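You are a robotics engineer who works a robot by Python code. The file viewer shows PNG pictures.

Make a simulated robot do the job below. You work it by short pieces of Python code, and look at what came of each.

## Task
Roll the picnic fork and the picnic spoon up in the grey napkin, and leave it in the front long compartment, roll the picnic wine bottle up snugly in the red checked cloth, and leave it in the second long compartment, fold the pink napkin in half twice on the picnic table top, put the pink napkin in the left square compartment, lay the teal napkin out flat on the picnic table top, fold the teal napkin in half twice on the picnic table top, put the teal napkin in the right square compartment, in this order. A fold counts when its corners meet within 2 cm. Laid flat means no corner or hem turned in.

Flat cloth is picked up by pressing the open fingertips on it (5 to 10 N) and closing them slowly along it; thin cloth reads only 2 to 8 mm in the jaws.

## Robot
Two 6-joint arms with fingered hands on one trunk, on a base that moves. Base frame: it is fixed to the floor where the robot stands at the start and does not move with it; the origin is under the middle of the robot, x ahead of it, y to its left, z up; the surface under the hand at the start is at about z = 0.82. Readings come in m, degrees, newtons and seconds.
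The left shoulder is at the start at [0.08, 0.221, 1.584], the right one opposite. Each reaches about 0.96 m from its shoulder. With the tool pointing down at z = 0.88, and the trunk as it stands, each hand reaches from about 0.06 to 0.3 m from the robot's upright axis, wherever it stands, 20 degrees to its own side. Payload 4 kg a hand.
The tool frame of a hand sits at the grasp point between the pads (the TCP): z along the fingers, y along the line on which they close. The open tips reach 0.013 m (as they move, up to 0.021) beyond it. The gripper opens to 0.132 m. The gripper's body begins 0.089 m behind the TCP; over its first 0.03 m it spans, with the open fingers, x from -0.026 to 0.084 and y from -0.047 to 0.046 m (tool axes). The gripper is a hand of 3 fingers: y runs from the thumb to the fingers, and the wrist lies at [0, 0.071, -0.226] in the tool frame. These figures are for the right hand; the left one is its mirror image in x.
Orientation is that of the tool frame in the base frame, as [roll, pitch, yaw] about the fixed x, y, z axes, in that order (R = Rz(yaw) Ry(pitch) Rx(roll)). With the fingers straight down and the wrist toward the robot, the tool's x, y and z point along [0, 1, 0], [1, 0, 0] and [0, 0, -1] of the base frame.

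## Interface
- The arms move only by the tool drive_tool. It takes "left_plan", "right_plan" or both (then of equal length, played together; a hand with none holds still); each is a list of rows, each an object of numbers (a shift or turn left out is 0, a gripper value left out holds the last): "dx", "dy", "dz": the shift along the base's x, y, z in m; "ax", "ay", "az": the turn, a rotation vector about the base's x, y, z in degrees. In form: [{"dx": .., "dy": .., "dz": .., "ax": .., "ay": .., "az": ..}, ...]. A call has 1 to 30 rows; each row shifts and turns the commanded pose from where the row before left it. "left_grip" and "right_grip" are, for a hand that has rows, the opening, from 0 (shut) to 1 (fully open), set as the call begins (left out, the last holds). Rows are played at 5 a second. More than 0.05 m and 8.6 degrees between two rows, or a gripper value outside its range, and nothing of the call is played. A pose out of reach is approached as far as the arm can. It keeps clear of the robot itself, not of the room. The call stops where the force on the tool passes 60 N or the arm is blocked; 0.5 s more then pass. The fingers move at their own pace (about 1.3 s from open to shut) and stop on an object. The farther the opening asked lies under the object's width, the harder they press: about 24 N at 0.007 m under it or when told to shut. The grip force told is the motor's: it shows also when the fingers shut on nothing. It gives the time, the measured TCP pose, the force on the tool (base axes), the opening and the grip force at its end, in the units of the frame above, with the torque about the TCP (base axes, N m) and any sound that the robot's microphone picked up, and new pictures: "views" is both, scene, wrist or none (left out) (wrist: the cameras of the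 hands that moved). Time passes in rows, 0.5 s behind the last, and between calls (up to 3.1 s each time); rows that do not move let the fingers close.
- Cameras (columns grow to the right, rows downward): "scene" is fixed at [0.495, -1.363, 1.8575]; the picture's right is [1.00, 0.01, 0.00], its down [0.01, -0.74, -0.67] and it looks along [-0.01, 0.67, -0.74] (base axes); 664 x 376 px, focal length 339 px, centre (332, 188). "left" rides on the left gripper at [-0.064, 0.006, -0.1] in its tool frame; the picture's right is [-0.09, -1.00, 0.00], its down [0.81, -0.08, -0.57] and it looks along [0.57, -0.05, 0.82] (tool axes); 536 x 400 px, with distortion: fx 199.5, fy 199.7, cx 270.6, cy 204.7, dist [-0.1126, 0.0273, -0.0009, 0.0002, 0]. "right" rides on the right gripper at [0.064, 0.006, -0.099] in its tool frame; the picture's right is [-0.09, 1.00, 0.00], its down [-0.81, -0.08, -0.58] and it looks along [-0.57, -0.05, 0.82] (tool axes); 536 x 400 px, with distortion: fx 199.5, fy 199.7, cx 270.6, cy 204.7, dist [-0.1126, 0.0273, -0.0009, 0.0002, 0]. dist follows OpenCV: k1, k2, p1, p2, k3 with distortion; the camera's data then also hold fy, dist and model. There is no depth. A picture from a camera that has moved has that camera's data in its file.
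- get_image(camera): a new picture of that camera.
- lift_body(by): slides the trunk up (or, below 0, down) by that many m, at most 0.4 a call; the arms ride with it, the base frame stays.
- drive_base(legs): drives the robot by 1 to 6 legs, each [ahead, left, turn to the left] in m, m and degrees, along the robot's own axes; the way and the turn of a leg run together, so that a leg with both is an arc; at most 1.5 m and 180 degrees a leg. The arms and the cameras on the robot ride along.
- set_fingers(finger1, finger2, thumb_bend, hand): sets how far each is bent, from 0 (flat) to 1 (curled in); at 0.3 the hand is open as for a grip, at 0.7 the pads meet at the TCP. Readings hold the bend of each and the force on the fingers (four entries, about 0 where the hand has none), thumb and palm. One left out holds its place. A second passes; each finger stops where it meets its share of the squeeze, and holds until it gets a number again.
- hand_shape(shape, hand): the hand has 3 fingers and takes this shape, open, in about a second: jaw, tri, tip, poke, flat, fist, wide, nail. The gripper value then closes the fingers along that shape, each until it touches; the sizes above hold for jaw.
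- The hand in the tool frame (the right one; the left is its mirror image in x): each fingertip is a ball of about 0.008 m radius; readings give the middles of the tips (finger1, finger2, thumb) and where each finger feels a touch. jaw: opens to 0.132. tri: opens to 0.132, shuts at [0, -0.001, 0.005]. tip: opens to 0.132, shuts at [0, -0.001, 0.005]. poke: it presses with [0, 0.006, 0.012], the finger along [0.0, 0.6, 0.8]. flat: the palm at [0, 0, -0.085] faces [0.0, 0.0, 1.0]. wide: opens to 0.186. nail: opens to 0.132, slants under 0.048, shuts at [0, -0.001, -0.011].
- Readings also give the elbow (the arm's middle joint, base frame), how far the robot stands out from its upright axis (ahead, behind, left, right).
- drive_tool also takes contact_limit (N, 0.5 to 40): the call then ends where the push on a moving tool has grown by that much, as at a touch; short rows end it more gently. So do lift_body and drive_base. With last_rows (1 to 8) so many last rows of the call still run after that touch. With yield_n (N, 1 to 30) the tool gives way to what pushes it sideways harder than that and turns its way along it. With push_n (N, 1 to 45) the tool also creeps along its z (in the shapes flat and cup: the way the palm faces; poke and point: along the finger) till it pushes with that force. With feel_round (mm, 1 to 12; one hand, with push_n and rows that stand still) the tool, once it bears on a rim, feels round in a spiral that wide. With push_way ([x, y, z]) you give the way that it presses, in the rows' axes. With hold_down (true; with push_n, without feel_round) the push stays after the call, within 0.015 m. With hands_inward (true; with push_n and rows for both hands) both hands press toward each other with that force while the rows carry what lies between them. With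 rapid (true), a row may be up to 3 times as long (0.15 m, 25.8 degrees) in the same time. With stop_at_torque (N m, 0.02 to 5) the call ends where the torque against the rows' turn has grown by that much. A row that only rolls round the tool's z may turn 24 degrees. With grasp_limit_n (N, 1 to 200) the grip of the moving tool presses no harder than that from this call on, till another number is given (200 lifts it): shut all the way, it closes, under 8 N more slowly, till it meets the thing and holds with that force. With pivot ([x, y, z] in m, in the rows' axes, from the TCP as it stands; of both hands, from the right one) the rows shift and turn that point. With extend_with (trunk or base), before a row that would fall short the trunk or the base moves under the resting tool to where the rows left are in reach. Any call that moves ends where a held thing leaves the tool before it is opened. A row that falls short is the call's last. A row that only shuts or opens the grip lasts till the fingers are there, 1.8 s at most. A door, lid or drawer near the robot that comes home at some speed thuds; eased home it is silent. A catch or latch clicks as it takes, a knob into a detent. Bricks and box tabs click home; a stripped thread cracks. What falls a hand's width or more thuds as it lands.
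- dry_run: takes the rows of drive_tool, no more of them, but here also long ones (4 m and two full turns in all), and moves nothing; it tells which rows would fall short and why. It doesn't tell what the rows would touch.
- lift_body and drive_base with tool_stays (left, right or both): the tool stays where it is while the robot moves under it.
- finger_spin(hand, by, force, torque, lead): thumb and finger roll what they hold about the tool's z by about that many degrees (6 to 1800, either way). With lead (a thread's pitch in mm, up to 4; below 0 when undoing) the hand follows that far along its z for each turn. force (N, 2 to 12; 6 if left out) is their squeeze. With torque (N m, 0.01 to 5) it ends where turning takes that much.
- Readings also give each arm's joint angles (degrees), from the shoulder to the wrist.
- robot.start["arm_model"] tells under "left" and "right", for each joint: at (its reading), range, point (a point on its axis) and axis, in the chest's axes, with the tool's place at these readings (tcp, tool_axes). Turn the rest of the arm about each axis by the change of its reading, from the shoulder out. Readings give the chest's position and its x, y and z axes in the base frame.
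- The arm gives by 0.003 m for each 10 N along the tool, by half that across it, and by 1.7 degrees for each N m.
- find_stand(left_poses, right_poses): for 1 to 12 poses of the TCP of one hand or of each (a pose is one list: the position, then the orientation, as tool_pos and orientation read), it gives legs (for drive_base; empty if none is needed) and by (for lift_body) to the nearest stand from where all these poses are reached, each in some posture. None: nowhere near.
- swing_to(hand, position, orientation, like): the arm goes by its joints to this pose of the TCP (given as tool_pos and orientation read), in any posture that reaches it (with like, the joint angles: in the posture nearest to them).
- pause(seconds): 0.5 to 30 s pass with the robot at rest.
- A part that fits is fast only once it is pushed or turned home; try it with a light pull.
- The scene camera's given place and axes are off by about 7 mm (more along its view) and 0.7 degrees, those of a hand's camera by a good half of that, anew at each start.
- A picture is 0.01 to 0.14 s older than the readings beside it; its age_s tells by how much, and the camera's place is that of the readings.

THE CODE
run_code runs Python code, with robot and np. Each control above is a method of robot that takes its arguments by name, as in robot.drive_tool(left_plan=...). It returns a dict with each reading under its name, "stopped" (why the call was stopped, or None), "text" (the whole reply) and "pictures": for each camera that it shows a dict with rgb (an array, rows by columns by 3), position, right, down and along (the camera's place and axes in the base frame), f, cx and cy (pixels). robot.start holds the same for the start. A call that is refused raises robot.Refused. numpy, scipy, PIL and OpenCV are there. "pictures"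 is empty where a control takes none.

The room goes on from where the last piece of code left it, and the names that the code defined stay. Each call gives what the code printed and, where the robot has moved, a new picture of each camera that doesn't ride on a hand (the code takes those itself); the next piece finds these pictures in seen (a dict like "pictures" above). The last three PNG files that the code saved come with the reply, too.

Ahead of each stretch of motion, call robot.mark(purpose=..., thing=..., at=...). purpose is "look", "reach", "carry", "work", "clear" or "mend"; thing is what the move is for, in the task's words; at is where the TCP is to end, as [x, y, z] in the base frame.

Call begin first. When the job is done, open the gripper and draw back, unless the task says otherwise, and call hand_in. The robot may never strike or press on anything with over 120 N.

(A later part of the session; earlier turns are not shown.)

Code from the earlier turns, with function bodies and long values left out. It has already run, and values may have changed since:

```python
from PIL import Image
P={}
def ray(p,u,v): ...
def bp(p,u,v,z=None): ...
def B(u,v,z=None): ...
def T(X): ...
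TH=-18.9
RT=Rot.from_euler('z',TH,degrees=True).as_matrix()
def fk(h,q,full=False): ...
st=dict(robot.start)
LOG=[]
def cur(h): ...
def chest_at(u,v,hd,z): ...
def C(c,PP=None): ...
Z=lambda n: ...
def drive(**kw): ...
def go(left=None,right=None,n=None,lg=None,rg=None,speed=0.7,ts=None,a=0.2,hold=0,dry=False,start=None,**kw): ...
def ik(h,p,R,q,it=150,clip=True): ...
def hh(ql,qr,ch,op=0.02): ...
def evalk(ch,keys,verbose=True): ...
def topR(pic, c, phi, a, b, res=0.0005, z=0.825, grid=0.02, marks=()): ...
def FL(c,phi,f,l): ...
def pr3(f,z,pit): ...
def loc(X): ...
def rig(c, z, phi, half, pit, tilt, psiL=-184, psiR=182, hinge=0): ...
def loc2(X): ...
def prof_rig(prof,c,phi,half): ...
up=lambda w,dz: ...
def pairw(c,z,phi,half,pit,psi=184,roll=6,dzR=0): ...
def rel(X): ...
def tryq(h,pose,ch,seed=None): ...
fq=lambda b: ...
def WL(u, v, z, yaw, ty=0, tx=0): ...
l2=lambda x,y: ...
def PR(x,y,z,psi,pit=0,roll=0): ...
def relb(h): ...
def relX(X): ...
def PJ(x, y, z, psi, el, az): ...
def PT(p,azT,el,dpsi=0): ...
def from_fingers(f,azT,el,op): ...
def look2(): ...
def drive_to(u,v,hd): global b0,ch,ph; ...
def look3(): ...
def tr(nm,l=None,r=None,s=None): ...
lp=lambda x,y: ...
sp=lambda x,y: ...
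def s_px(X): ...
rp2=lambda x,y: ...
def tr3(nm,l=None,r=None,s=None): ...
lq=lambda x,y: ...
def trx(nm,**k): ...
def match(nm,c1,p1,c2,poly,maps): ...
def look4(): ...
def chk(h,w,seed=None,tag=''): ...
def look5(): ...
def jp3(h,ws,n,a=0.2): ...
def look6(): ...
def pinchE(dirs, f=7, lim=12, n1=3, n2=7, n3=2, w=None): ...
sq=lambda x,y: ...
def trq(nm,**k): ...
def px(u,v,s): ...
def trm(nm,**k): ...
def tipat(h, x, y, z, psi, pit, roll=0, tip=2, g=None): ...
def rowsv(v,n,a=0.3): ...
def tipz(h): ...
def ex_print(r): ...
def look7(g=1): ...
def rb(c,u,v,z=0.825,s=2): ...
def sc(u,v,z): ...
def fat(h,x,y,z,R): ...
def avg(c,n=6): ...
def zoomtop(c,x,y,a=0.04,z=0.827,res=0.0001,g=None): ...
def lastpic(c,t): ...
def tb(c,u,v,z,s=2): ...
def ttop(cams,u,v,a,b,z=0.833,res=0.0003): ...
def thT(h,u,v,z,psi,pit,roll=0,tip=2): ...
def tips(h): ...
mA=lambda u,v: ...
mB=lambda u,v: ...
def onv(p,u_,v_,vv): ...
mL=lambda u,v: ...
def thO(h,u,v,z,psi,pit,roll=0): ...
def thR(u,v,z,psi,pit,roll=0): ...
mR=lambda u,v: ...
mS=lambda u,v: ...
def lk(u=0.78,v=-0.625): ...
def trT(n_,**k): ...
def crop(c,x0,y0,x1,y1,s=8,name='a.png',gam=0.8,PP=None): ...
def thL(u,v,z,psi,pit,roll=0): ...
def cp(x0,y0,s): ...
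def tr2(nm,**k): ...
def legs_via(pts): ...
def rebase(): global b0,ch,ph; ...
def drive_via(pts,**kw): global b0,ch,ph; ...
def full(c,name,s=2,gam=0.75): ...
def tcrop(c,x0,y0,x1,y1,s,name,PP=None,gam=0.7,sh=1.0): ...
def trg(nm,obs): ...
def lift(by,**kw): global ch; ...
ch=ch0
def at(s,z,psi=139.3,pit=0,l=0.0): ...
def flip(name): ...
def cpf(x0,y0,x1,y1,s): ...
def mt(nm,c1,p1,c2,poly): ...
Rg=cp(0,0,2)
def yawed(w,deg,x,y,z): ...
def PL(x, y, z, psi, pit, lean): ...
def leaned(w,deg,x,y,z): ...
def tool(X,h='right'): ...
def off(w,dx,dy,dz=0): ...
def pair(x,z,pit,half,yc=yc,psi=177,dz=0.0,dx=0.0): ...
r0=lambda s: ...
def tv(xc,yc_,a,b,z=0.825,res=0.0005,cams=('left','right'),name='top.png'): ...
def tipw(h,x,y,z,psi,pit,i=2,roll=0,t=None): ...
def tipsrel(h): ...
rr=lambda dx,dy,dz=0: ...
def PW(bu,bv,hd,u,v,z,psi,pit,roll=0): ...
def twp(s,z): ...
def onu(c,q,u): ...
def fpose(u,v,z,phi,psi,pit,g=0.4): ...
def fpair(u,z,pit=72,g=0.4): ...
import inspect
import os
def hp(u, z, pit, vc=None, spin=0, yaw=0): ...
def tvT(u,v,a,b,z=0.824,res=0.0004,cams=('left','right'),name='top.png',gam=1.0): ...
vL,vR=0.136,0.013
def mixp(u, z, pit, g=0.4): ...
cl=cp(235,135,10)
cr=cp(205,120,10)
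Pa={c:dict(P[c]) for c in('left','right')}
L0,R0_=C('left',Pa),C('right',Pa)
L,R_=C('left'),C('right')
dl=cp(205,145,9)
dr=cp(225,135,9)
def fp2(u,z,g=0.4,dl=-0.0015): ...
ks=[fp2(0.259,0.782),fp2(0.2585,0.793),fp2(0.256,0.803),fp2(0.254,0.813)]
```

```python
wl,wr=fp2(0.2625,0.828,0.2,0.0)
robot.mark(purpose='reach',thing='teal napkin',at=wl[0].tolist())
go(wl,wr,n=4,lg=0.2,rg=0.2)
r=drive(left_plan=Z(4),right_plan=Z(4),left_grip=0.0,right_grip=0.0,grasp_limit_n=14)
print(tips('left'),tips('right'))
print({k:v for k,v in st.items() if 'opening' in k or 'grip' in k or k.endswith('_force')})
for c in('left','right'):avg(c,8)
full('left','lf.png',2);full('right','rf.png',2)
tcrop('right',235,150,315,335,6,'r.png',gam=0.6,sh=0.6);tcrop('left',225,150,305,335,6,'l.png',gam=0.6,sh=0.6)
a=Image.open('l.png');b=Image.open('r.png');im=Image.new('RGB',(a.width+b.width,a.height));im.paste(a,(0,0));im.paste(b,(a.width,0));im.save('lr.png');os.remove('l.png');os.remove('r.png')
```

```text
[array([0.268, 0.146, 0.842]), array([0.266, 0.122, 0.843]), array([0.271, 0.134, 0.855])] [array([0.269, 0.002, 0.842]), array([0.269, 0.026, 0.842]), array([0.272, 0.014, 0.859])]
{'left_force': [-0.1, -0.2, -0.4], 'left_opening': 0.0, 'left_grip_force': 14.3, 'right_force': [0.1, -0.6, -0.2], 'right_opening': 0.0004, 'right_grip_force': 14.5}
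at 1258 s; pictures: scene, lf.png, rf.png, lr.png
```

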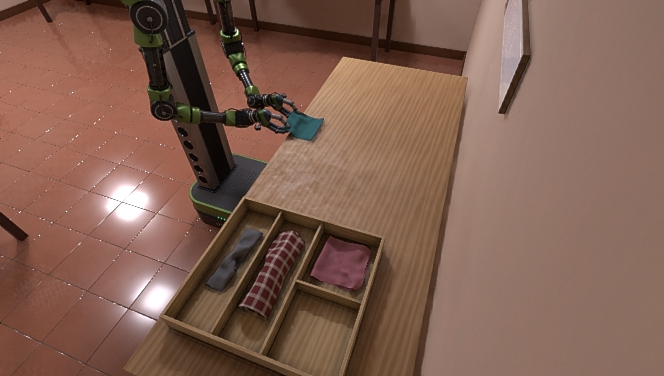

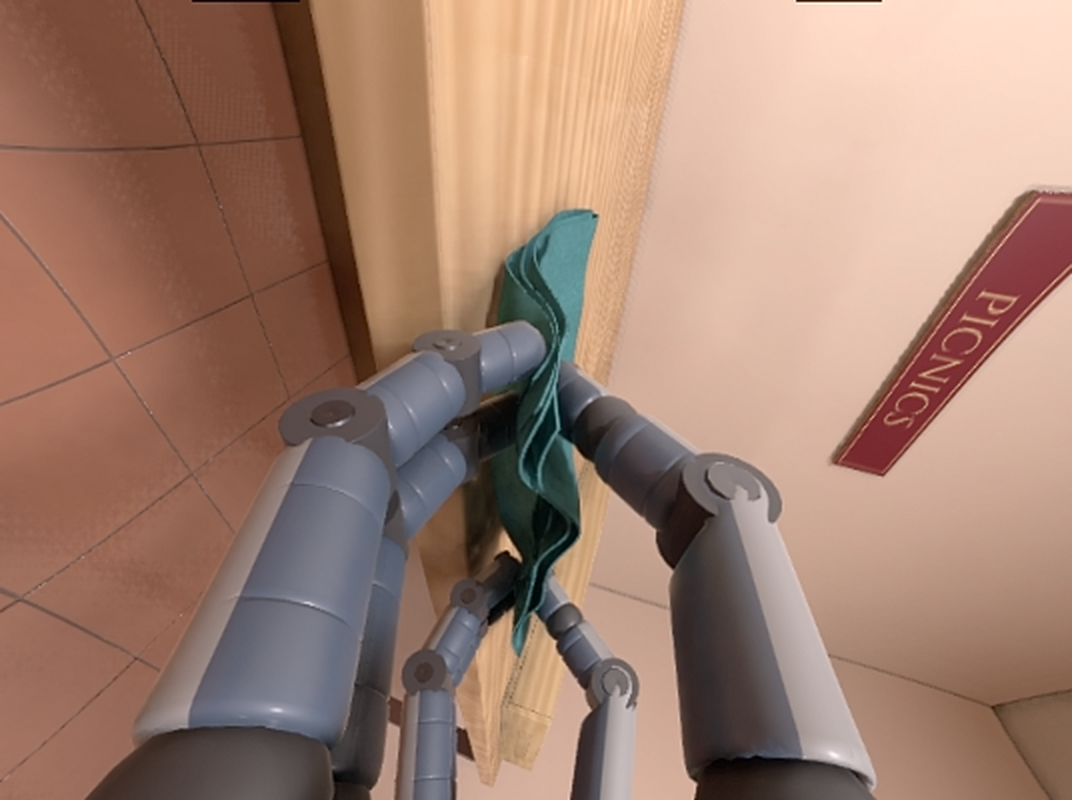

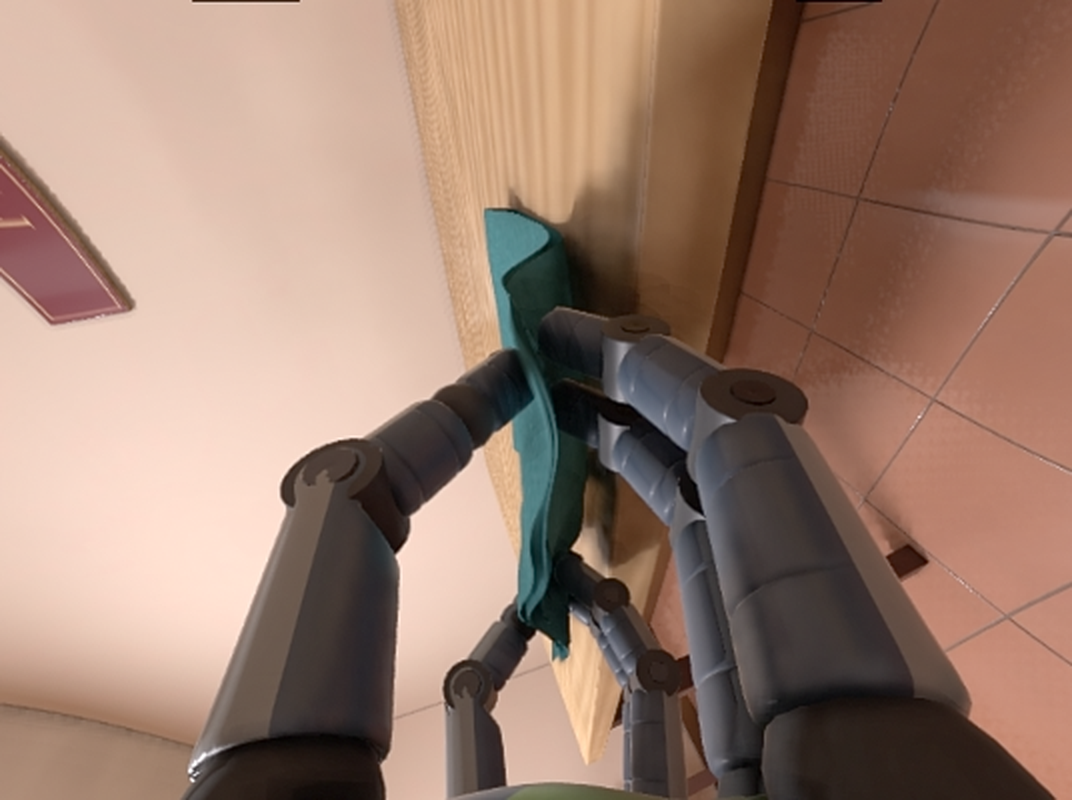

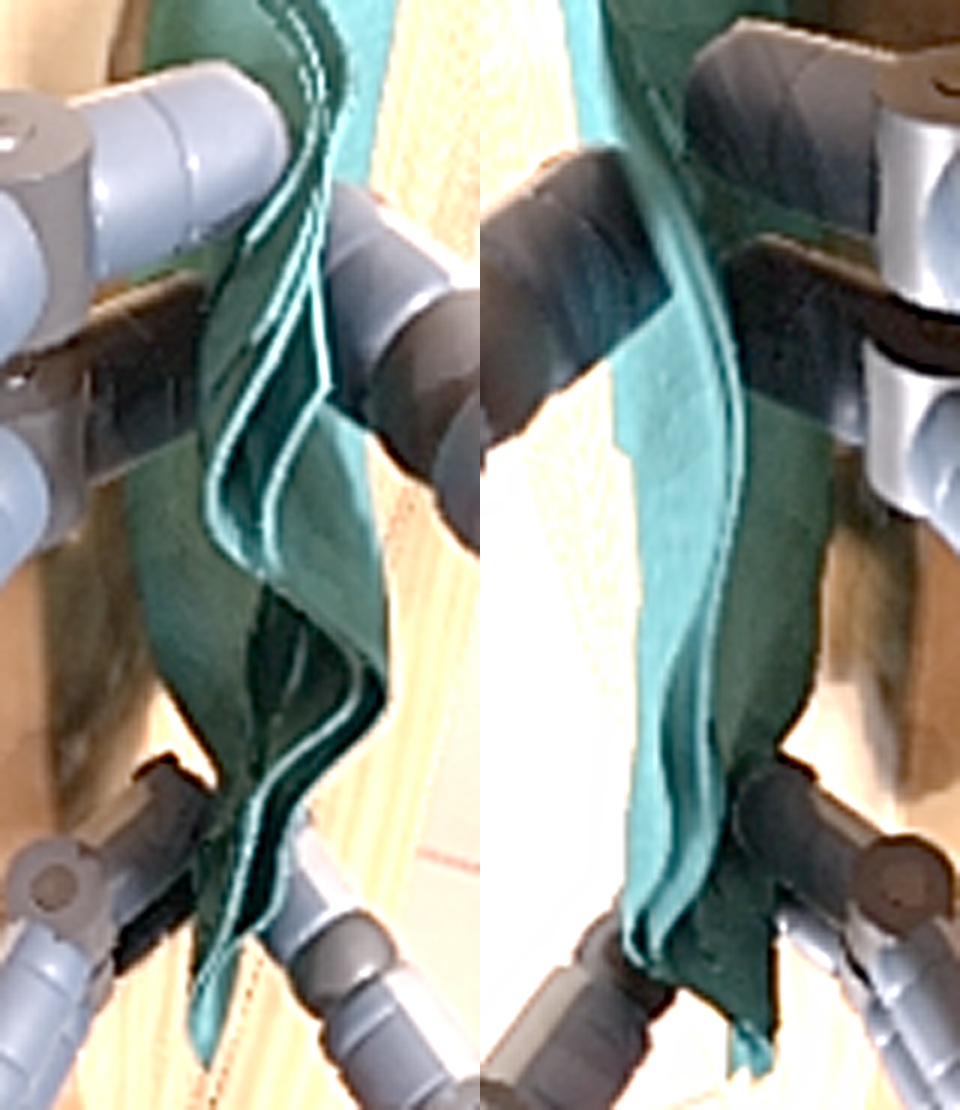

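```python
L0=C('left',Pa)
print('back leg foot',T(bp(L0,*Rg(386,478),0.0)).round(3))
def onv(c,q,v):
    a=T(np.array(c['position'])); d=RT.T@ray(c,*q); return np.round(a+d*(v-a[1])/d[1],3)
vb=T(bp(L0,*Rg(386,478),0.0))[1]
for q in((470,510),(420,700),(490,735),(420,690),(420,712)):print(q,onv(L0,Rg(*q),vb),onv(L0,Rg(*q),-1.0))
print({k:v for k,v in st.items() if 'stands' in k or 'robot' in k})
print(sorted({tuple(np.round(T(np.array([*l['robot x, y, heading'][:2],0]))[:2],2))+(round(l['robot x, y, heading'][2]-TH),) for l in LOG if 'robot x, y, heading' in l},key=lambda t:t[1])[:8])
crop('left',150,200,280,400,5,'l.png',PP=Pa)
```

```text
back leg foot [ 0.968 -1.026  0.   ]
(470, 510) [ 0.956 -1.026  0.377] [ 0.939 -1.     0.386]
(420, 700) [ 0.343 -1.026  0.523] [ 0.339 -1.     0.529]
(490, 735) [ 0.335 -1.026  0.727] [ 0.331 -1.     0.729]
(420, 690) [ 0.364 -1.026  0.511] [ 0.36  -1.     0.518]
(420, 712) [ 0.318 -1.026  0.537] [ 0.315 -1.     0.543]
{'robot x, y, heading': [-0.1768, 0.1405, -20.6], 'stands out': [0.497, 0.29, 0.363, 0.358]}
[(np.float64(-0.03), np.float64(-0.67), 0), (np.float64(0.07), np.float64(-0.59), 0), (np.float64(0.23), np.float64(-0.56), 0), (np.float64(0.16), np.float64(-0.38), 46), (np.float64(0.13), np.float64(-0.36), 45), (np.float64(0.13), np.float64(-0.32), 39), (np.float64(0.13), np.float64(-0.21), -9), (np.float64(0.07), np.float64(-0.11), 0)]
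at 1258 s; pictures: l.png
```

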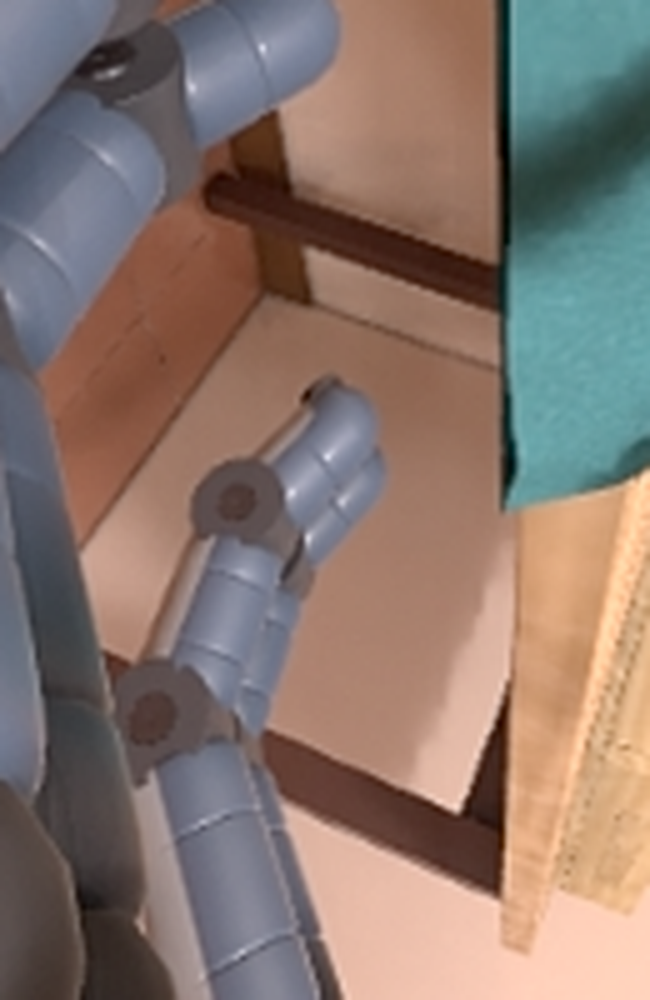

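```python
so=np.array([l['stands out'] for l in LOG if 'stands out' in l]);print(so.min(0),len(so))
avg('scene',6);crop('scene',170,130,290,240,8,'s.png',gam=0.6)
print(robot.start['text'][-1500:] if 'text' in robot.start else '')
```

```text
[0.325 0.29  0.297 0.294] 446
t: 0.0
left_tool_pos: [0.442, 0.5944, 0.9853]
left_orientation: [-179.9, 0.0, 90.1]
left_force: [0.4, 0.4, -0.1]
left_ft_torque: [-0.03, -0.01, -0.02]
left_opening: 0.1317
left_grip_force: 0.0
left_shape: jaw
left_bend: [0.3, 0.3, 0.3]
left_finger forces: [0.1, 0.0, 0.0, 0.0, 0.1, 0.0]
left_fingertips: [[-0.0125, 0.074, 0.0043], [0.0122, 0.0742, 0.0053], [0.0004, -0.074, 0.0044]]
left_joint angles: [40.9, 32.2, 0.0, 51.8, -27.3, -113.7, -45.3]
left_elbow: [0.2542, 0.3733, 1.2867]
right_tool_pos: [0.6053, -0.3274, 0.9869]
right_orientation: [-179.9, -0.1, 90.0]
right_force: [0.0, -1.0, 1.3]
right_ft_torque: [-0.01, 0.01, 0.01]
right_opening: 0.1319
right_grip_force: 0.1
right_shape: jaw
right_bend: [0.3, 0.3, 0.3]
right_finger forces: [0.0, 0.0, 0.1, 0.1, 0.0, 0.0]
right_fingertips: [[0.0122, 0.0731, 0.004], [-0.0127, 0.0743, 0.0055], [-0.0001, -0.0753, 0.0041]]
right_joint angles: [10.2, 41.9, 0.0, 34.6, -7.2, -115.8, -11.0]
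right_elbow: [0.3516, -0.2681, 1.3283]
trunk travel left (down, up): [-0.836, 0.004]
robot x, y, heading: [0.0007, -0.001, 0.4]
stands out: [0.737, 0.29, 0.649, 0.372]
chest position: [0.0056, 0.0009, 1.5836]
chest axes: [[1.0, 0.0, -0.0031], [0.0, 1.0, -0.0007], [0.0031, 0.0007, 1.0]]
at 1262 s; pictures: s.png
```

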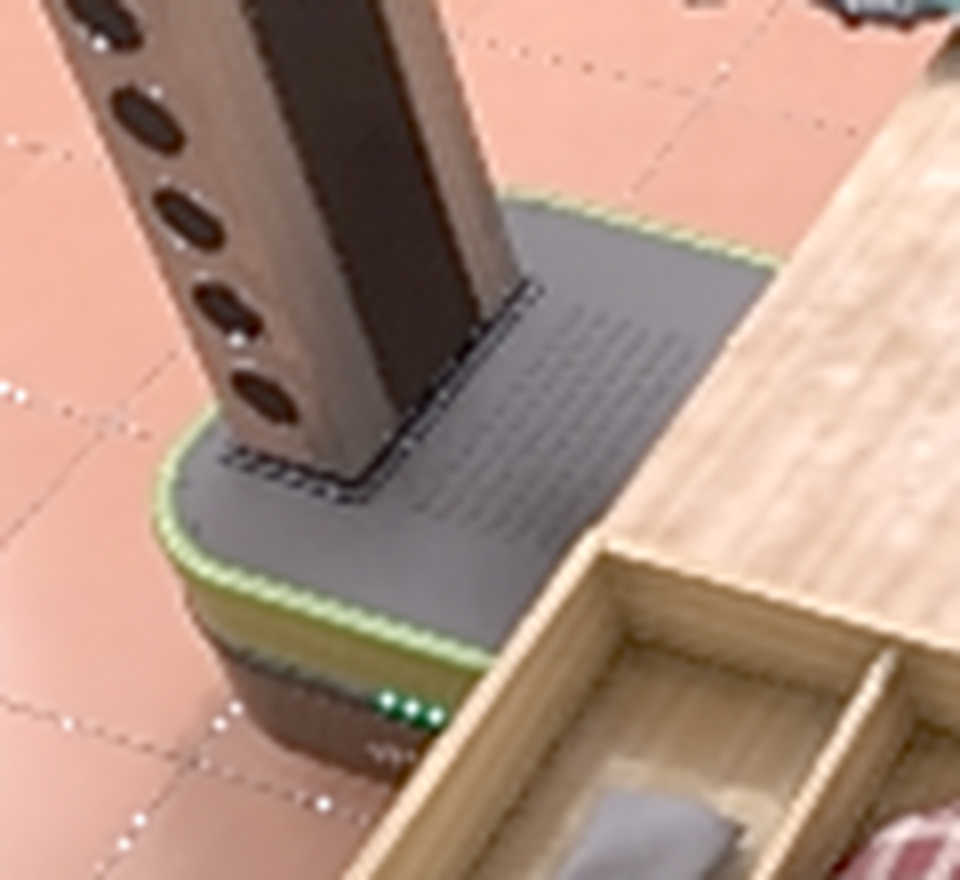

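```python
S=C('scene');cs=cp(170,130,8)
for z in(0.18,0.22,0.26,0.30):print(z,relX(bp(S,*cs(330,618),z)),relX(bp(S,*cs(650,224),z)),relX(bp(S,*cs(154,500),z)))
print('bottom',[relX(bp(S,*cs(340,770),z)) for z in(0.0,0.03)])
H0={h:cur(h) for h in('left','right')};M0=(H0['left'][0]+H0['right'][0])/2;print(T(M0),T(H0['left'][0]),T(H0['right'][0]))
vt=-0.819
prof=[(0.80,1.075,25),(0.80,0.975,25),(0.745,0.915,20),(0.695,0.862,15),(0.66,0.895,15)]
for bu,bv,hd,cz in((0.2,-0.67,0,1.38),(0.2,-0.67,0,1.45),(0.14,-0.67,0,1.38),(0.22,-0.68,0,1.5),(-0.03,-0.80,0,1.3)):
    print(bu,bv,hd,cz);evalk(chest_at(bu,bv,hd,cz),[hp(u,z,p,vt) for u,z,p in prof])
```

```text
0.18 [-0.069 -0.191  0.18 ] [-0.064  0.301  0.18 ] [-0.279 -0.136  0.18 ]
0.22 [-0.04  -0.214  0.22 ] [-0.035  0.266  0.22 ] [-0.245 -0.161  0.22 ]
0.26 [-0.011 -0.237  0.26 ] [-0.006  0.231  0.26 ] [-0.211 -0.186  0.26 ]
0.3 [ 0.018 -0.261  0.3  ] [0.023 0.196 0.3  ] [-0.177 -0.21   0.3  ]
bottom [array([-0.097, -0.221, -0.   ]), array([-0.076, -0.236,  0.03 ])]
[0.264 0.074 0.851] [0.264 0.134 0.851] [0.264 0.014 0.85 ]
0.2 -0.67 0 1.38
     [-39, 23, 108, -33, -74, -150] [1, 11, 128, 4, -74, -172] X0.046 hh 0.036
     [-39, 16, 100, -37, -61, -141] [0, 2, 119, 4, -56, -172] X0.053 hh 0.034
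     [-43, 10, 101, -37, -62, -135] [0, -7, 120, 4, -54, -172] X0.054 hh 0.034
     [-46, 5, 100, -37, -63, -130] [0, -13, 119, 4, -51, -172] X0.055 hh 0.033
     [-49, 3, 108, -38, -70, -131] [0, -18, 128, 4, -56, -172] X0.053 hh 0.033
0.2 -0.67 0 1.45
     [-39, 18, 103, -35, -65, -144] [1, 4, 122, 4, -62, -172] X0.051 hh 0.035
     [-39, 14, 92, -41, -53, -132] [0, -2, 111, 5, -45, -172] X0.057 hh 0.033
     [-43, 8, 91, -42, -54, -127] [0, -9, 110, 5, -42, -172] X0.058 hh 0.032
     [-46, 5, 89, -42, -54, -122] [0, -14, 108, 4, -39, -172] X0.058 hh 0.031
     [-49, 1, 98, -41, -61, -123] [0, -20, 118, 4, -44, -172] X0.056 hh 0.031
0.14 -0.67 0 1.38
     [-35, 29, 98, -30, -68, -151] [1, 18, 117, 4, -70, -172] X0.048 hh 0.035
     [-35, 23, 90, -34, -56, -142] [0, 10, 109, 4, -54, -172] X0.054 hh 0.034
     [-38, 17, 91, -34, -58, -138] [0, 2, 110, 4, -53, -172] X0.054 hh 0.034
     [-40, 12, 91, -34, -59, -134] [0, -4, 110, 4, -52, -172] X0.055 hh 0.033
     [-43, 9, 101, -34, -66, -135] [0, -8, 120, 4, -57, -172] X0.053 hh 0.034
0.22 -0.68 0 1.5
     [-40, 12, 102, -38, -60, -139] [-1, -3, 120, 3, -53, -172] X0.045 hh 0.034
     [-40, 9, 89, -46, -48, -126] [-1, -6, 107, 3, -36, -172] X0.049 hh 0.033
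     [-43, 5, 87, -47, -49, -119] [-2, -12, 105, 3, -33, -172] X0.047 hh 0.032
     [-47, 2, 83, -47, -49, -114] [-2, -16, 101, 3, -30, -172] X0.045 hh 0.032
     [-51, -2, 93, -46, -56, -116] [-2, -22, 111, 2, -34, -172] X0.042 hh 0.032
-0.03 -0.8 0 1.3
     [-16, 49, 75, -12, -60, -166] [-12, 48, 77, -8, -62, -170] hh 0.036
     [-16, 43, 70, -14, -49, -163] [-12, 41, 72, -9, -50, -168] hh 0.036
     [-17, 34, 77, -13, -53, -162] [-13, 33, 79, -9, -53, -167] hh 0.036
     [-18, 27, 81, -13, -55, -161] [-14, 26, 84, -9, -56, -166] hh 0.036
     [-19, 24, 93, -13, -63, -162] [-14, 23, 95, -9, -64, -166] hh 0.036
at 1262 s; pictures: none, as the robot has not moved
```

```python
print('other leg',T(bp(S,24,238,0.0)).round(2),'room corner',T(bp(L0,*Rg(405,520),0.0)).round(2))
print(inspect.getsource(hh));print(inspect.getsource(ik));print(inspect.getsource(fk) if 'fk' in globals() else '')
for bu,bv,hd,cz in((-0.04,-0.825,0,1.3),(-0.04,-0.825,0,1.38),(-0.04,-0.825,0,1.34)):
    print(bu,bv,hd,cz);evalk(chest_at(bu,bv,hd,cz),[hp(u,z,p,vt) for u,z,p in [(0.5,1.075,30)]+prof+[(0.60,1.0,20)]])
full('scene','s.png',2)
```

```text
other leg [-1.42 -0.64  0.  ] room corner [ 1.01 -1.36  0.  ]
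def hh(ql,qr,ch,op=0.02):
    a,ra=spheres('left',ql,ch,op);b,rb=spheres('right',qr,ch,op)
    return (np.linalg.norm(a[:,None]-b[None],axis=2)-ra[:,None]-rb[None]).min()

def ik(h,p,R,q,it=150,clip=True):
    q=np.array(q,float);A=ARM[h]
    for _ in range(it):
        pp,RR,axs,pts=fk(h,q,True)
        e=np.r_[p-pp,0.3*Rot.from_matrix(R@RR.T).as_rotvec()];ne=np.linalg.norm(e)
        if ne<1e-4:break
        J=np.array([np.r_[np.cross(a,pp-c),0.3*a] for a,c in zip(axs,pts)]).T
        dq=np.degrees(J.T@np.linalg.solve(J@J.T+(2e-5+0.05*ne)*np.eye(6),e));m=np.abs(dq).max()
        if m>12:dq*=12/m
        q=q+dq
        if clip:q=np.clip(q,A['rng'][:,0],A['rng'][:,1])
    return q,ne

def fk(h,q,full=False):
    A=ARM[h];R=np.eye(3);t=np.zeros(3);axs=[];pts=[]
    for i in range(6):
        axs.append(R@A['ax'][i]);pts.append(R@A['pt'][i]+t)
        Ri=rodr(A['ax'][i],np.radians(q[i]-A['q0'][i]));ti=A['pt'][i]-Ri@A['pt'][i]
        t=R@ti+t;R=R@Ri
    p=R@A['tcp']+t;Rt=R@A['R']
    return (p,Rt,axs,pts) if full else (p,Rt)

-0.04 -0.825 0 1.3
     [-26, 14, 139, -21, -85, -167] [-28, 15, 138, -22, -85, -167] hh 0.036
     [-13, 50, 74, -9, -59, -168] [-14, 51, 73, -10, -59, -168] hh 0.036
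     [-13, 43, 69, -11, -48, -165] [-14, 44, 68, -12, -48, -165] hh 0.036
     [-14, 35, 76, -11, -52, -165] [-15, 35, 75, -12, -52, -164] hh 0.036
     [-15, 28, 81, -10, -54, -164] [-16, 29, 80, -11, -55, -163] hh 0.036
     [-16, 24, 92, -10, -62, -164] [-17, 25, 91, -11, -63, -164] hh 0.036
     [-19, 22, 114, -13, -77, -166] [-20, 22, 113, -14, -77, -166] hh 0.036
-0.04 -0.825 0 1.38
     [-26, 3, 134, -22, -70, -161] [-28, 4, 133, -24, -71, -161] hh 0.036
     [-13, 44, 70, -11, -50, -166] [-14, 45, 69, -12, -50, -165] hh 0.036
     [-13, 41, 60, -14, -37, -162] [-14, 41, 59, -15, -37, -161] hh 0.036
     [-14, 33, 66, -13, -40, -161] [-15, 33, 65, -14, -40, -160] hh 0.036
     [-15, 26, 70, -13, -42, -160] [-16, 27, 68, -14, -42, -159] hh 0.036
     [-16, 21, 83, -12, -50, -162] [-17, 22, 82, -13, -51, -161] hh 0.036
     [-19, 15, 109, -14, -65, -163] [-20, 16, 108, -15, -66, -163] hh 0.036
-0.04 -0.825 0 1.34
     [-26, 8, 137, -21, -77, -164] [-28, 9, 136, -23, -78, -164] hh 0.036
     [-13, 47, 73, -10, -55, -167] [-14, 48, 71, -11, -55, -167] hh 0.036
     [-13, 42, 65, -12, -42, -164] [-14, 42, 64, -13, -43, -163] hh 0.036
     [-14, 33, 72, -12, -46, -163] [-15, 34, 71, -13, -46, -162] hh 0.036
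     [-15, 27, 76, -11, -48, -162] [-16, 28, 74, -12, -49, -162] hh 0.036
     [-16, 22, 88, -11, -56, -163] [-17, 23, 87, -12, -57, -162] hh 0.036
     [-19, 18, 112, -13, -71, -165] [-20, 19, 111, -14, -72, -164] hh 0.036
at 1262 s; pictures: s.png
```

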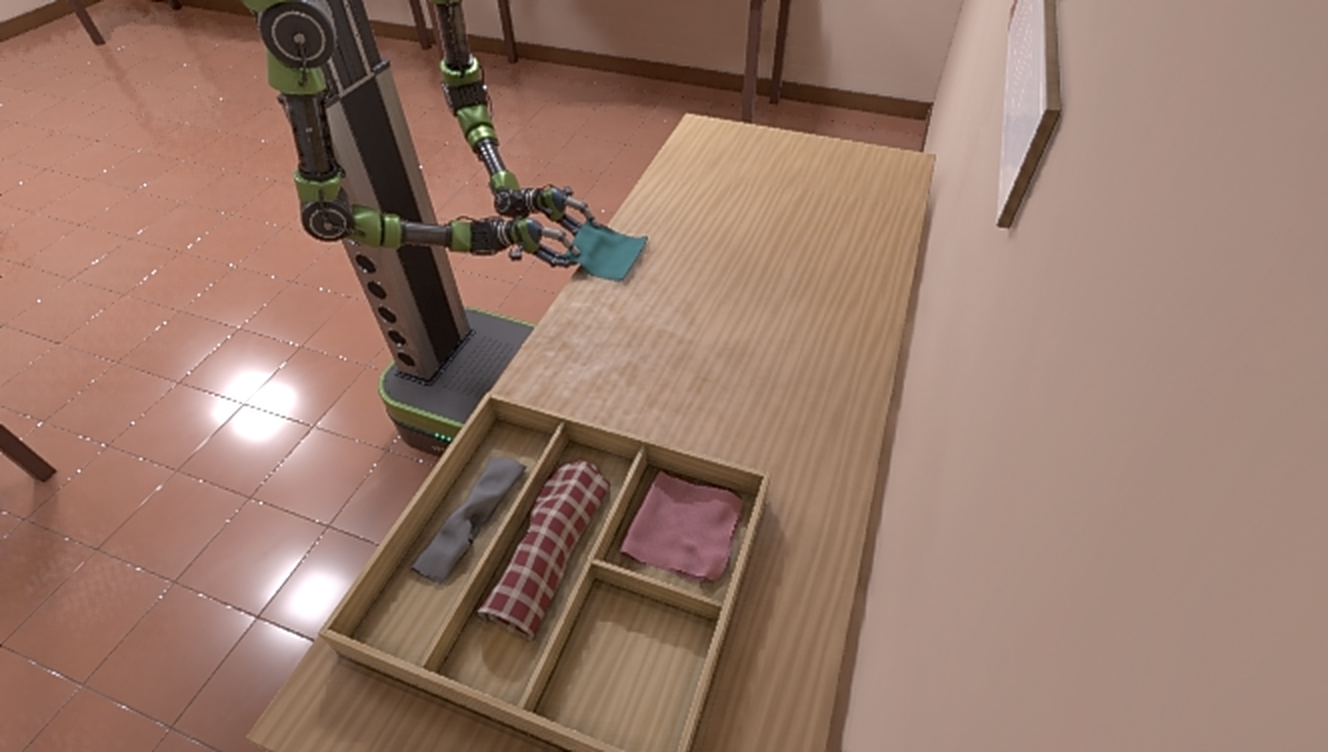

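```python
vc=T(M0)[1]
ks=[hp(0.30,0.915,60,vc),hp(0.385,1.0,42,vc),hp(0.52,1.08,25,vc-0.012,0,-1.0)]
robot.mark(purpose='carry',thing='teal napkin',at=ks[-1][0][0].tolist())
go([k[0] for k in ks],[k[1] for k in ks],n=18,hold=2)
print({k:v for k,v in st.items() if 'opening' in k or 'grip' in k or k.endswith('_force')})
for c in('left','right','scene'):avg(c,3)
full('left','l.png',2);full('right','r.png',2);crop('scene',290,40,400,150,8,'s.png')
```

```text
{'left_force': [-0.4, -0.5, 0.0], 'left_opening': 0.0, 'left_grip_force': 14.0, 'right_force': [-0.9, 0.0, -0.5], 'right_opening': 0.0004, 'right_grip_force': 13.8}
at 1267 s; pictures: scene, l.png, r.png, s.png
```

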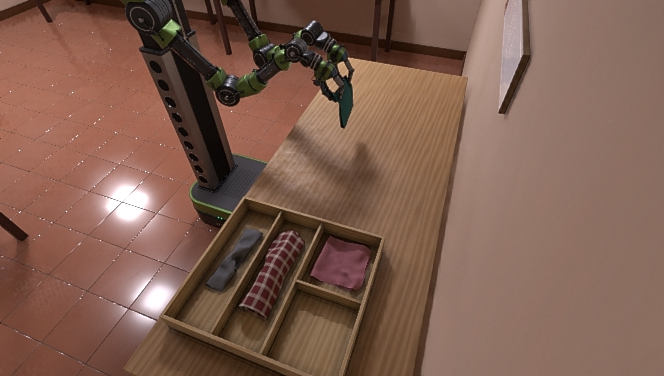

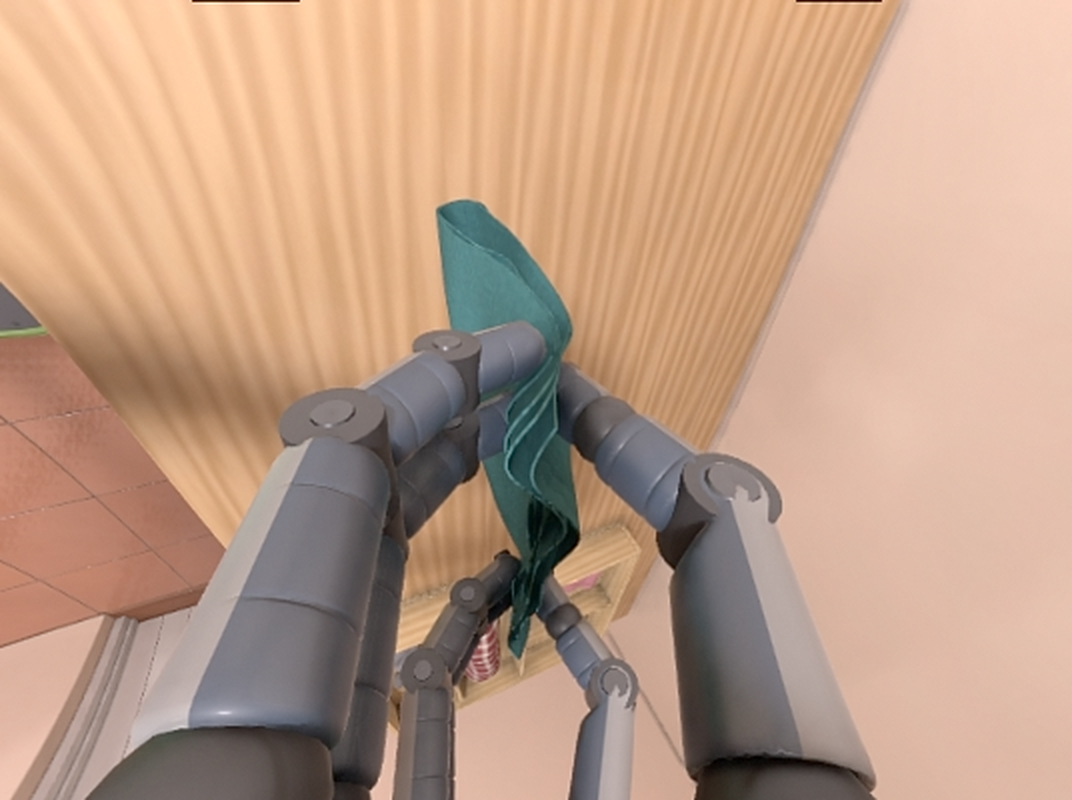

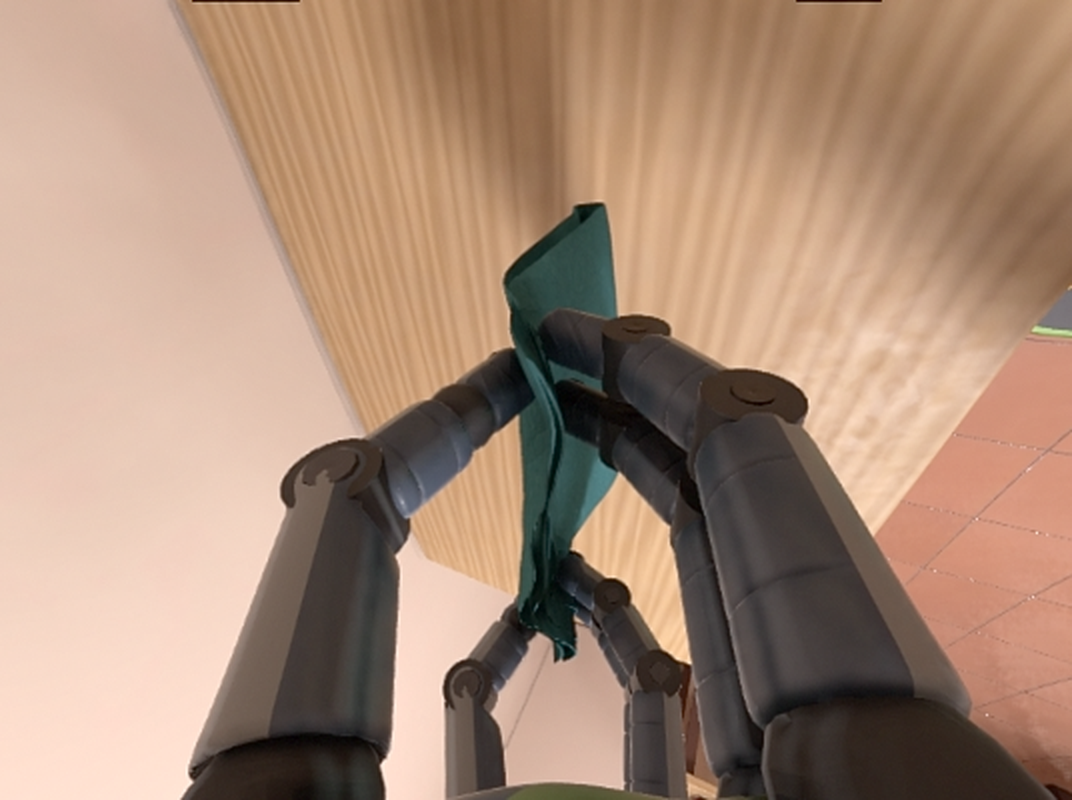

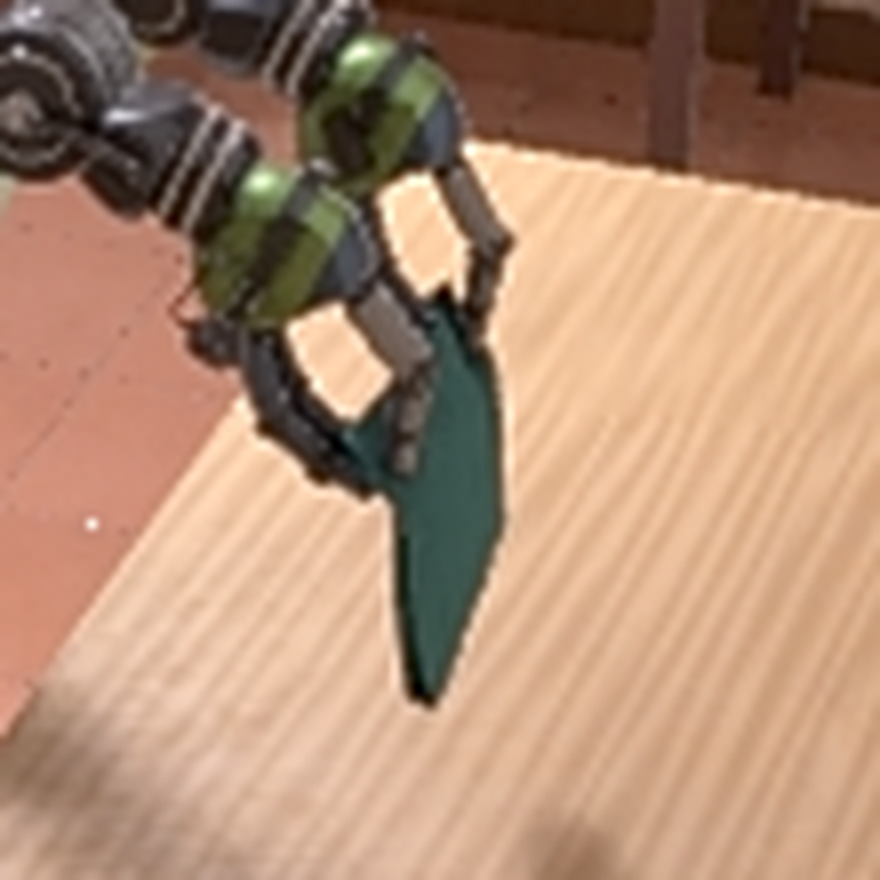

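```python
L,R_,S=C('left'),C('right'),C('scene');cs=cp(290,40,8)
trg('crease R',[(R_,*Rg(590,204)),(S,*cs(425,705))]);trg('crease L',[(L,*Rg(465,200)),(S,*cs(505,515))])
robot.mark(purpose='carry',thing='teal napkin',at=B(0.685,-0.76,1.08).tolist())
drive_via([(-0.045,-0.822,0)])
print(T(cur('left')[0]),T(cur('right')[0]),{k:v for k,v in st.items() if 'opening' in k or k.endswith('_force')})
for c in('left','right','scene'):avg(c,6)
full('left','l.png',2);full('right','r.png',2);full('scene','s.png',2)
```

```text
crease R [ 0.552 -0.019  0.95 ] rel [ 0.764 -0.073  0.95 ] [0.003 0.003]
crease L [0.541 0.154 0.956] rel [0.749 0.099 0.956] [0.004 0.004]
base [-0.054 -0.795] -0.9
[ 0.677 -0.742  1.081] [ 0.675 -0.863  1.079] {'left_force': [0.1, 0.3, -0.3], 'left_opening': 0.0, 'left_grip_force': 14.3, 'right_force': [-0.9, 0.0, -0.6], 'right_opening': 0.0004, 'right_grip_force': 14.0}
at 1272 s; pictures: scene, l.png, r.png, s.png
```

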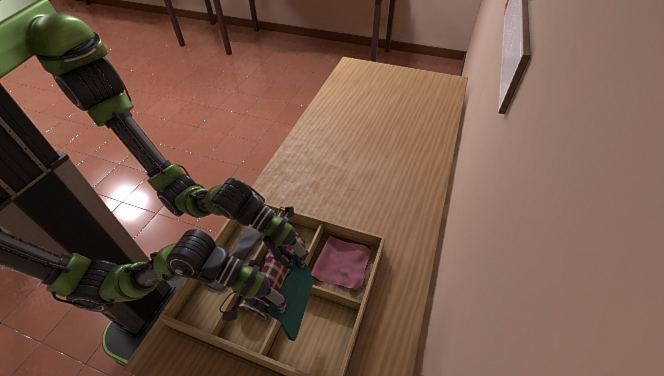

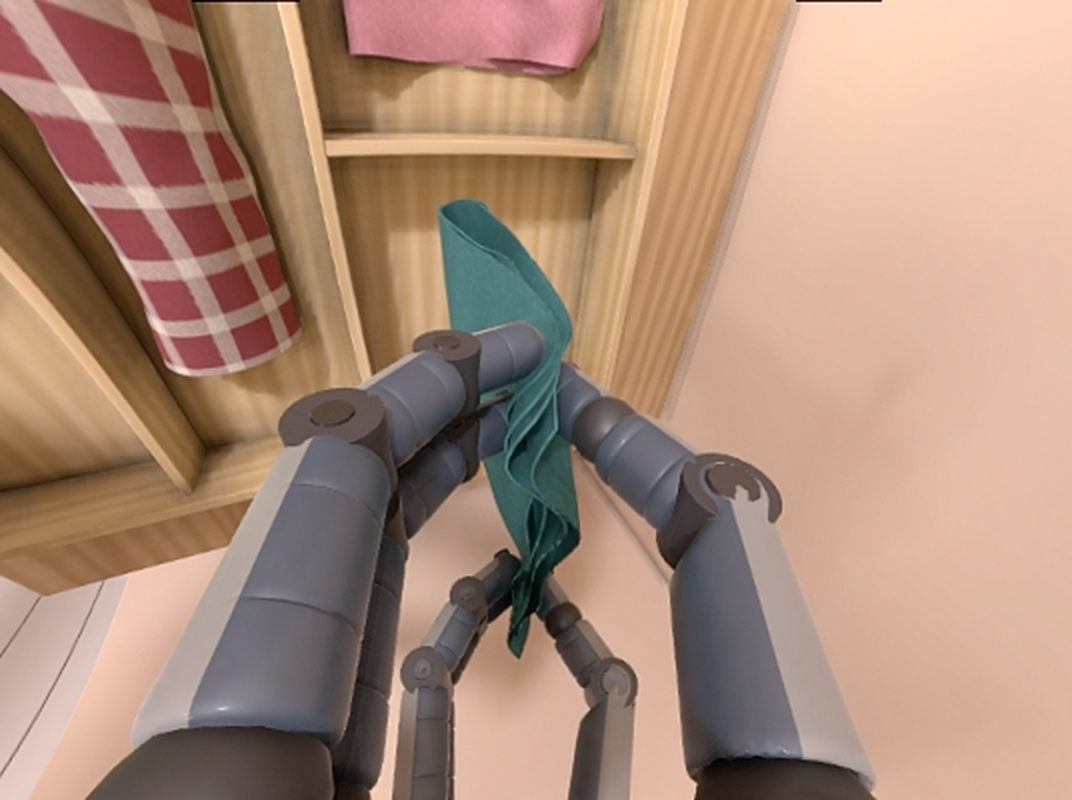

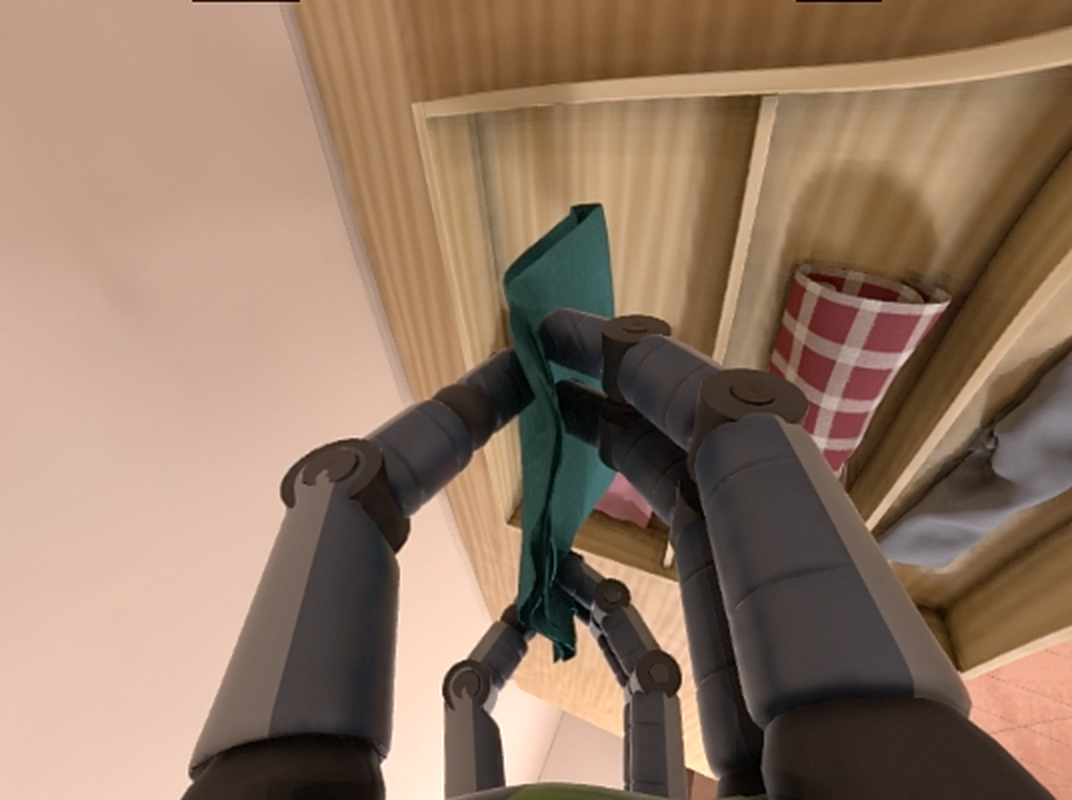

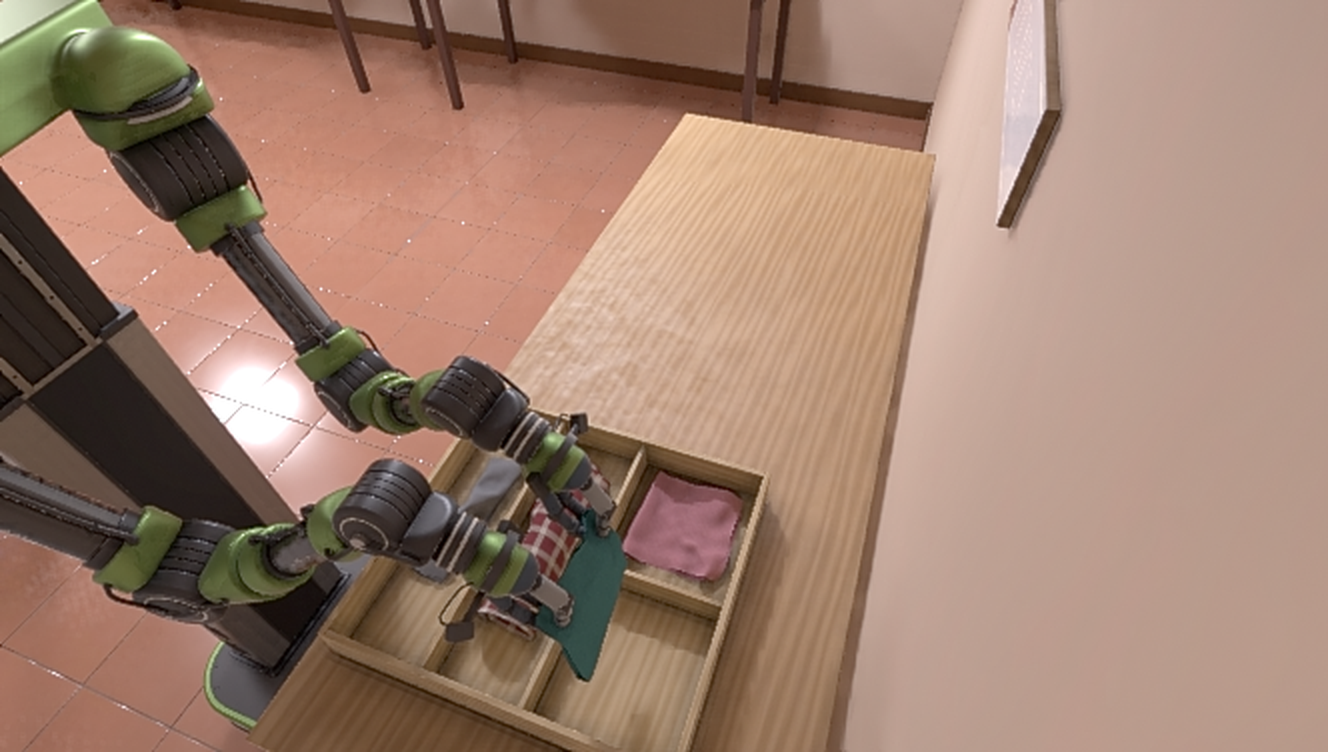

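```python
L,R_,S=C('left'),C('right'),C('scene')
print('left divider top (right face)',T(bp(L,*Rg(328,157),0.88)).round(3),T(bp(L,*Rg(634,159),0.88)).round(3))
print('near divider far face',T(bp(R_,*Rg(762,97),0.88)).round(3),T(bp(R_,*Rg(716,350),0.88)).round(3),T(bp(L,*Rg(368,375),0.88)).round(3))
print('far right inner corner',T(bp(R_,*Rg(427,118),0.897)).round(3),'floor',T(bp(R_,*Rg(490,250),0.827)).round(3),T(bp(L,*Rg(593,240),0.827)).round(3))
print('right wall',T(bp(R_,*Rg(700,97),0.897)).round(3))
trg('crease R',[(R_,*Rg(590,204)),(S,*Rg(585,678))]);trg('crease L',[(L,*Rg(466,200)),(S,*Rg(627,563))])
trg('held R',[(L,*Rg(516,658)),(S,*Rg(537,622))])
```

```text
left divider top (right face) [ 0.634 -0.703  0.88 ] [ 0.846 -0.704  0.88 ]
near divider far face [ 0.63  -0.931  0.88 ] [ 0.629 -0.772  0.88 ] [ 0.629 -0.853  0.88 ]
far right inner corner [ 0.842 -0.933  0.897] floor [ 0.851 -0.817  0.827] [ 0.852 -0.781  0.827]
right wall [ 0.661 -0.932  0.897]
crease R [ 0.706 -0.885  0.948] rel [ 0.761 -0.078  0.948] [0.001 0.001]
crease L [ 0.697 -0.717  0.947] rel [0.749 0.09  0.947] [0.001 0.001]
held R [ 0.665 -0.887  1.101] rel [ 0.72  -0.081  1.101] [0.001 0.001]
at 1272 s; pictures: none, as the robot has not moved
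```

```python
vt=-0.8195
prof=[(0.765,1.035,25),(0.797,0.985,25),(0.797,0.96,25),(0.776,0.938,24),(0.747,0.912,21)]
rest=[(0.722,0.885,16),(0.703,0.862,11),(0.682,0.886,12),(0.65,0.935,15)]
evalk(ch,[hp(u,z,p,vt) for u,z,p in prof+rest])
ks=[hp(u,z,p,vt) for u,z,p in prof]
go([k[0] for k in ks],[k[1] for k in ks],n=19,ts=[0,2.4,4.0,5.0,6.1,7.6],dry=True);
```

```text
[-15, 39, 72, -15, -48, -161] [-13, 39, 73, -9, -48, -168] hh 0.036
     [-15, 44, 56, -18, -37, -158] [-12, 43, 57, -11, -37, -166] hh 0.036
     [-15, 43, 52, -19, -33, -155] [-12, 43, 54, -12, -33, -164] hh 0.036
     [-15, 40, 56, -20, -34, -155] [-12, 39, 58, -12, -34, -164] hh 0.036
     [-16, 36, 60, -18, -37, -156] [-13, 35, 61, -11, -36, -164] hh 0.036
     [-16, 34, 60, -16, -40, -157] [-13, 33, 62, -10, -40, -165] hh 0.036
     [-16, 34, 59, -14, -43, -158] [-13, 33, 60, -8, -43, -165] hh 0.036
     [-17, 29, 70, -14, -49, -159] [-13, 29, 71, -8, -49, -166] hh 0.036
     [-18, 24, 86, -14, -56, -160] [-14, 23, 87, -9, -56, -166] hh 0.036
left n 19 ik err 0.0001 margin 5.9 maxdq 5.3 end [ -15.   35.   62.  -17.  -37. -157.]
right n 19 ik err 0.0001 margin 4.8 maxdq 5.3 end [ -13.   35.   62.  -12.  -37. -163.]
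every row is in reach
at 1272 s; pictures: scene
```

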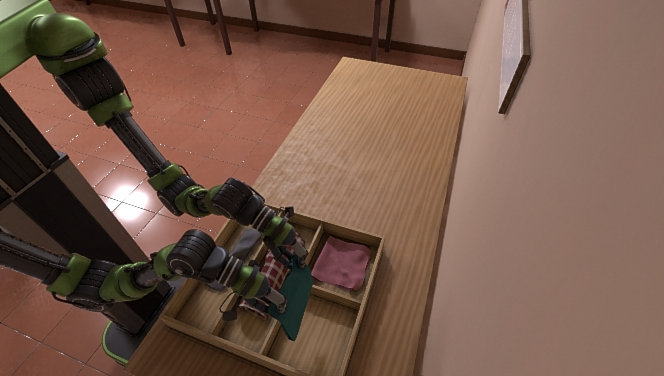

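```python
robot.mark(purpose='carry',thing='teal napkin',at=hp(0.703,0.862,11,vt)[0][0].tolist())
go([k[0] for k in ks],[k[1] for k in ks],n=19,ts=[0,2.4,4.0,5.0,6.1,7.6])
print(T(cur('left')[0]),T(cur('right')[0]),st['left_force'],st['right_force'])
for c in('left','right','scene'):avg(c,6)
full('left','l.png',2);full('right','r.png',2);crop('scene',250,260,380,376,8,'s.png')
```

```text
[ 0.748 -0.762  0.912] [ 0.748 -0.882  0.911] [0.6, 0.8, -0.5] [0.0, -0.4, -0.1]
at 1277 s; pictures: scene, l.png, r.png, s.png
```

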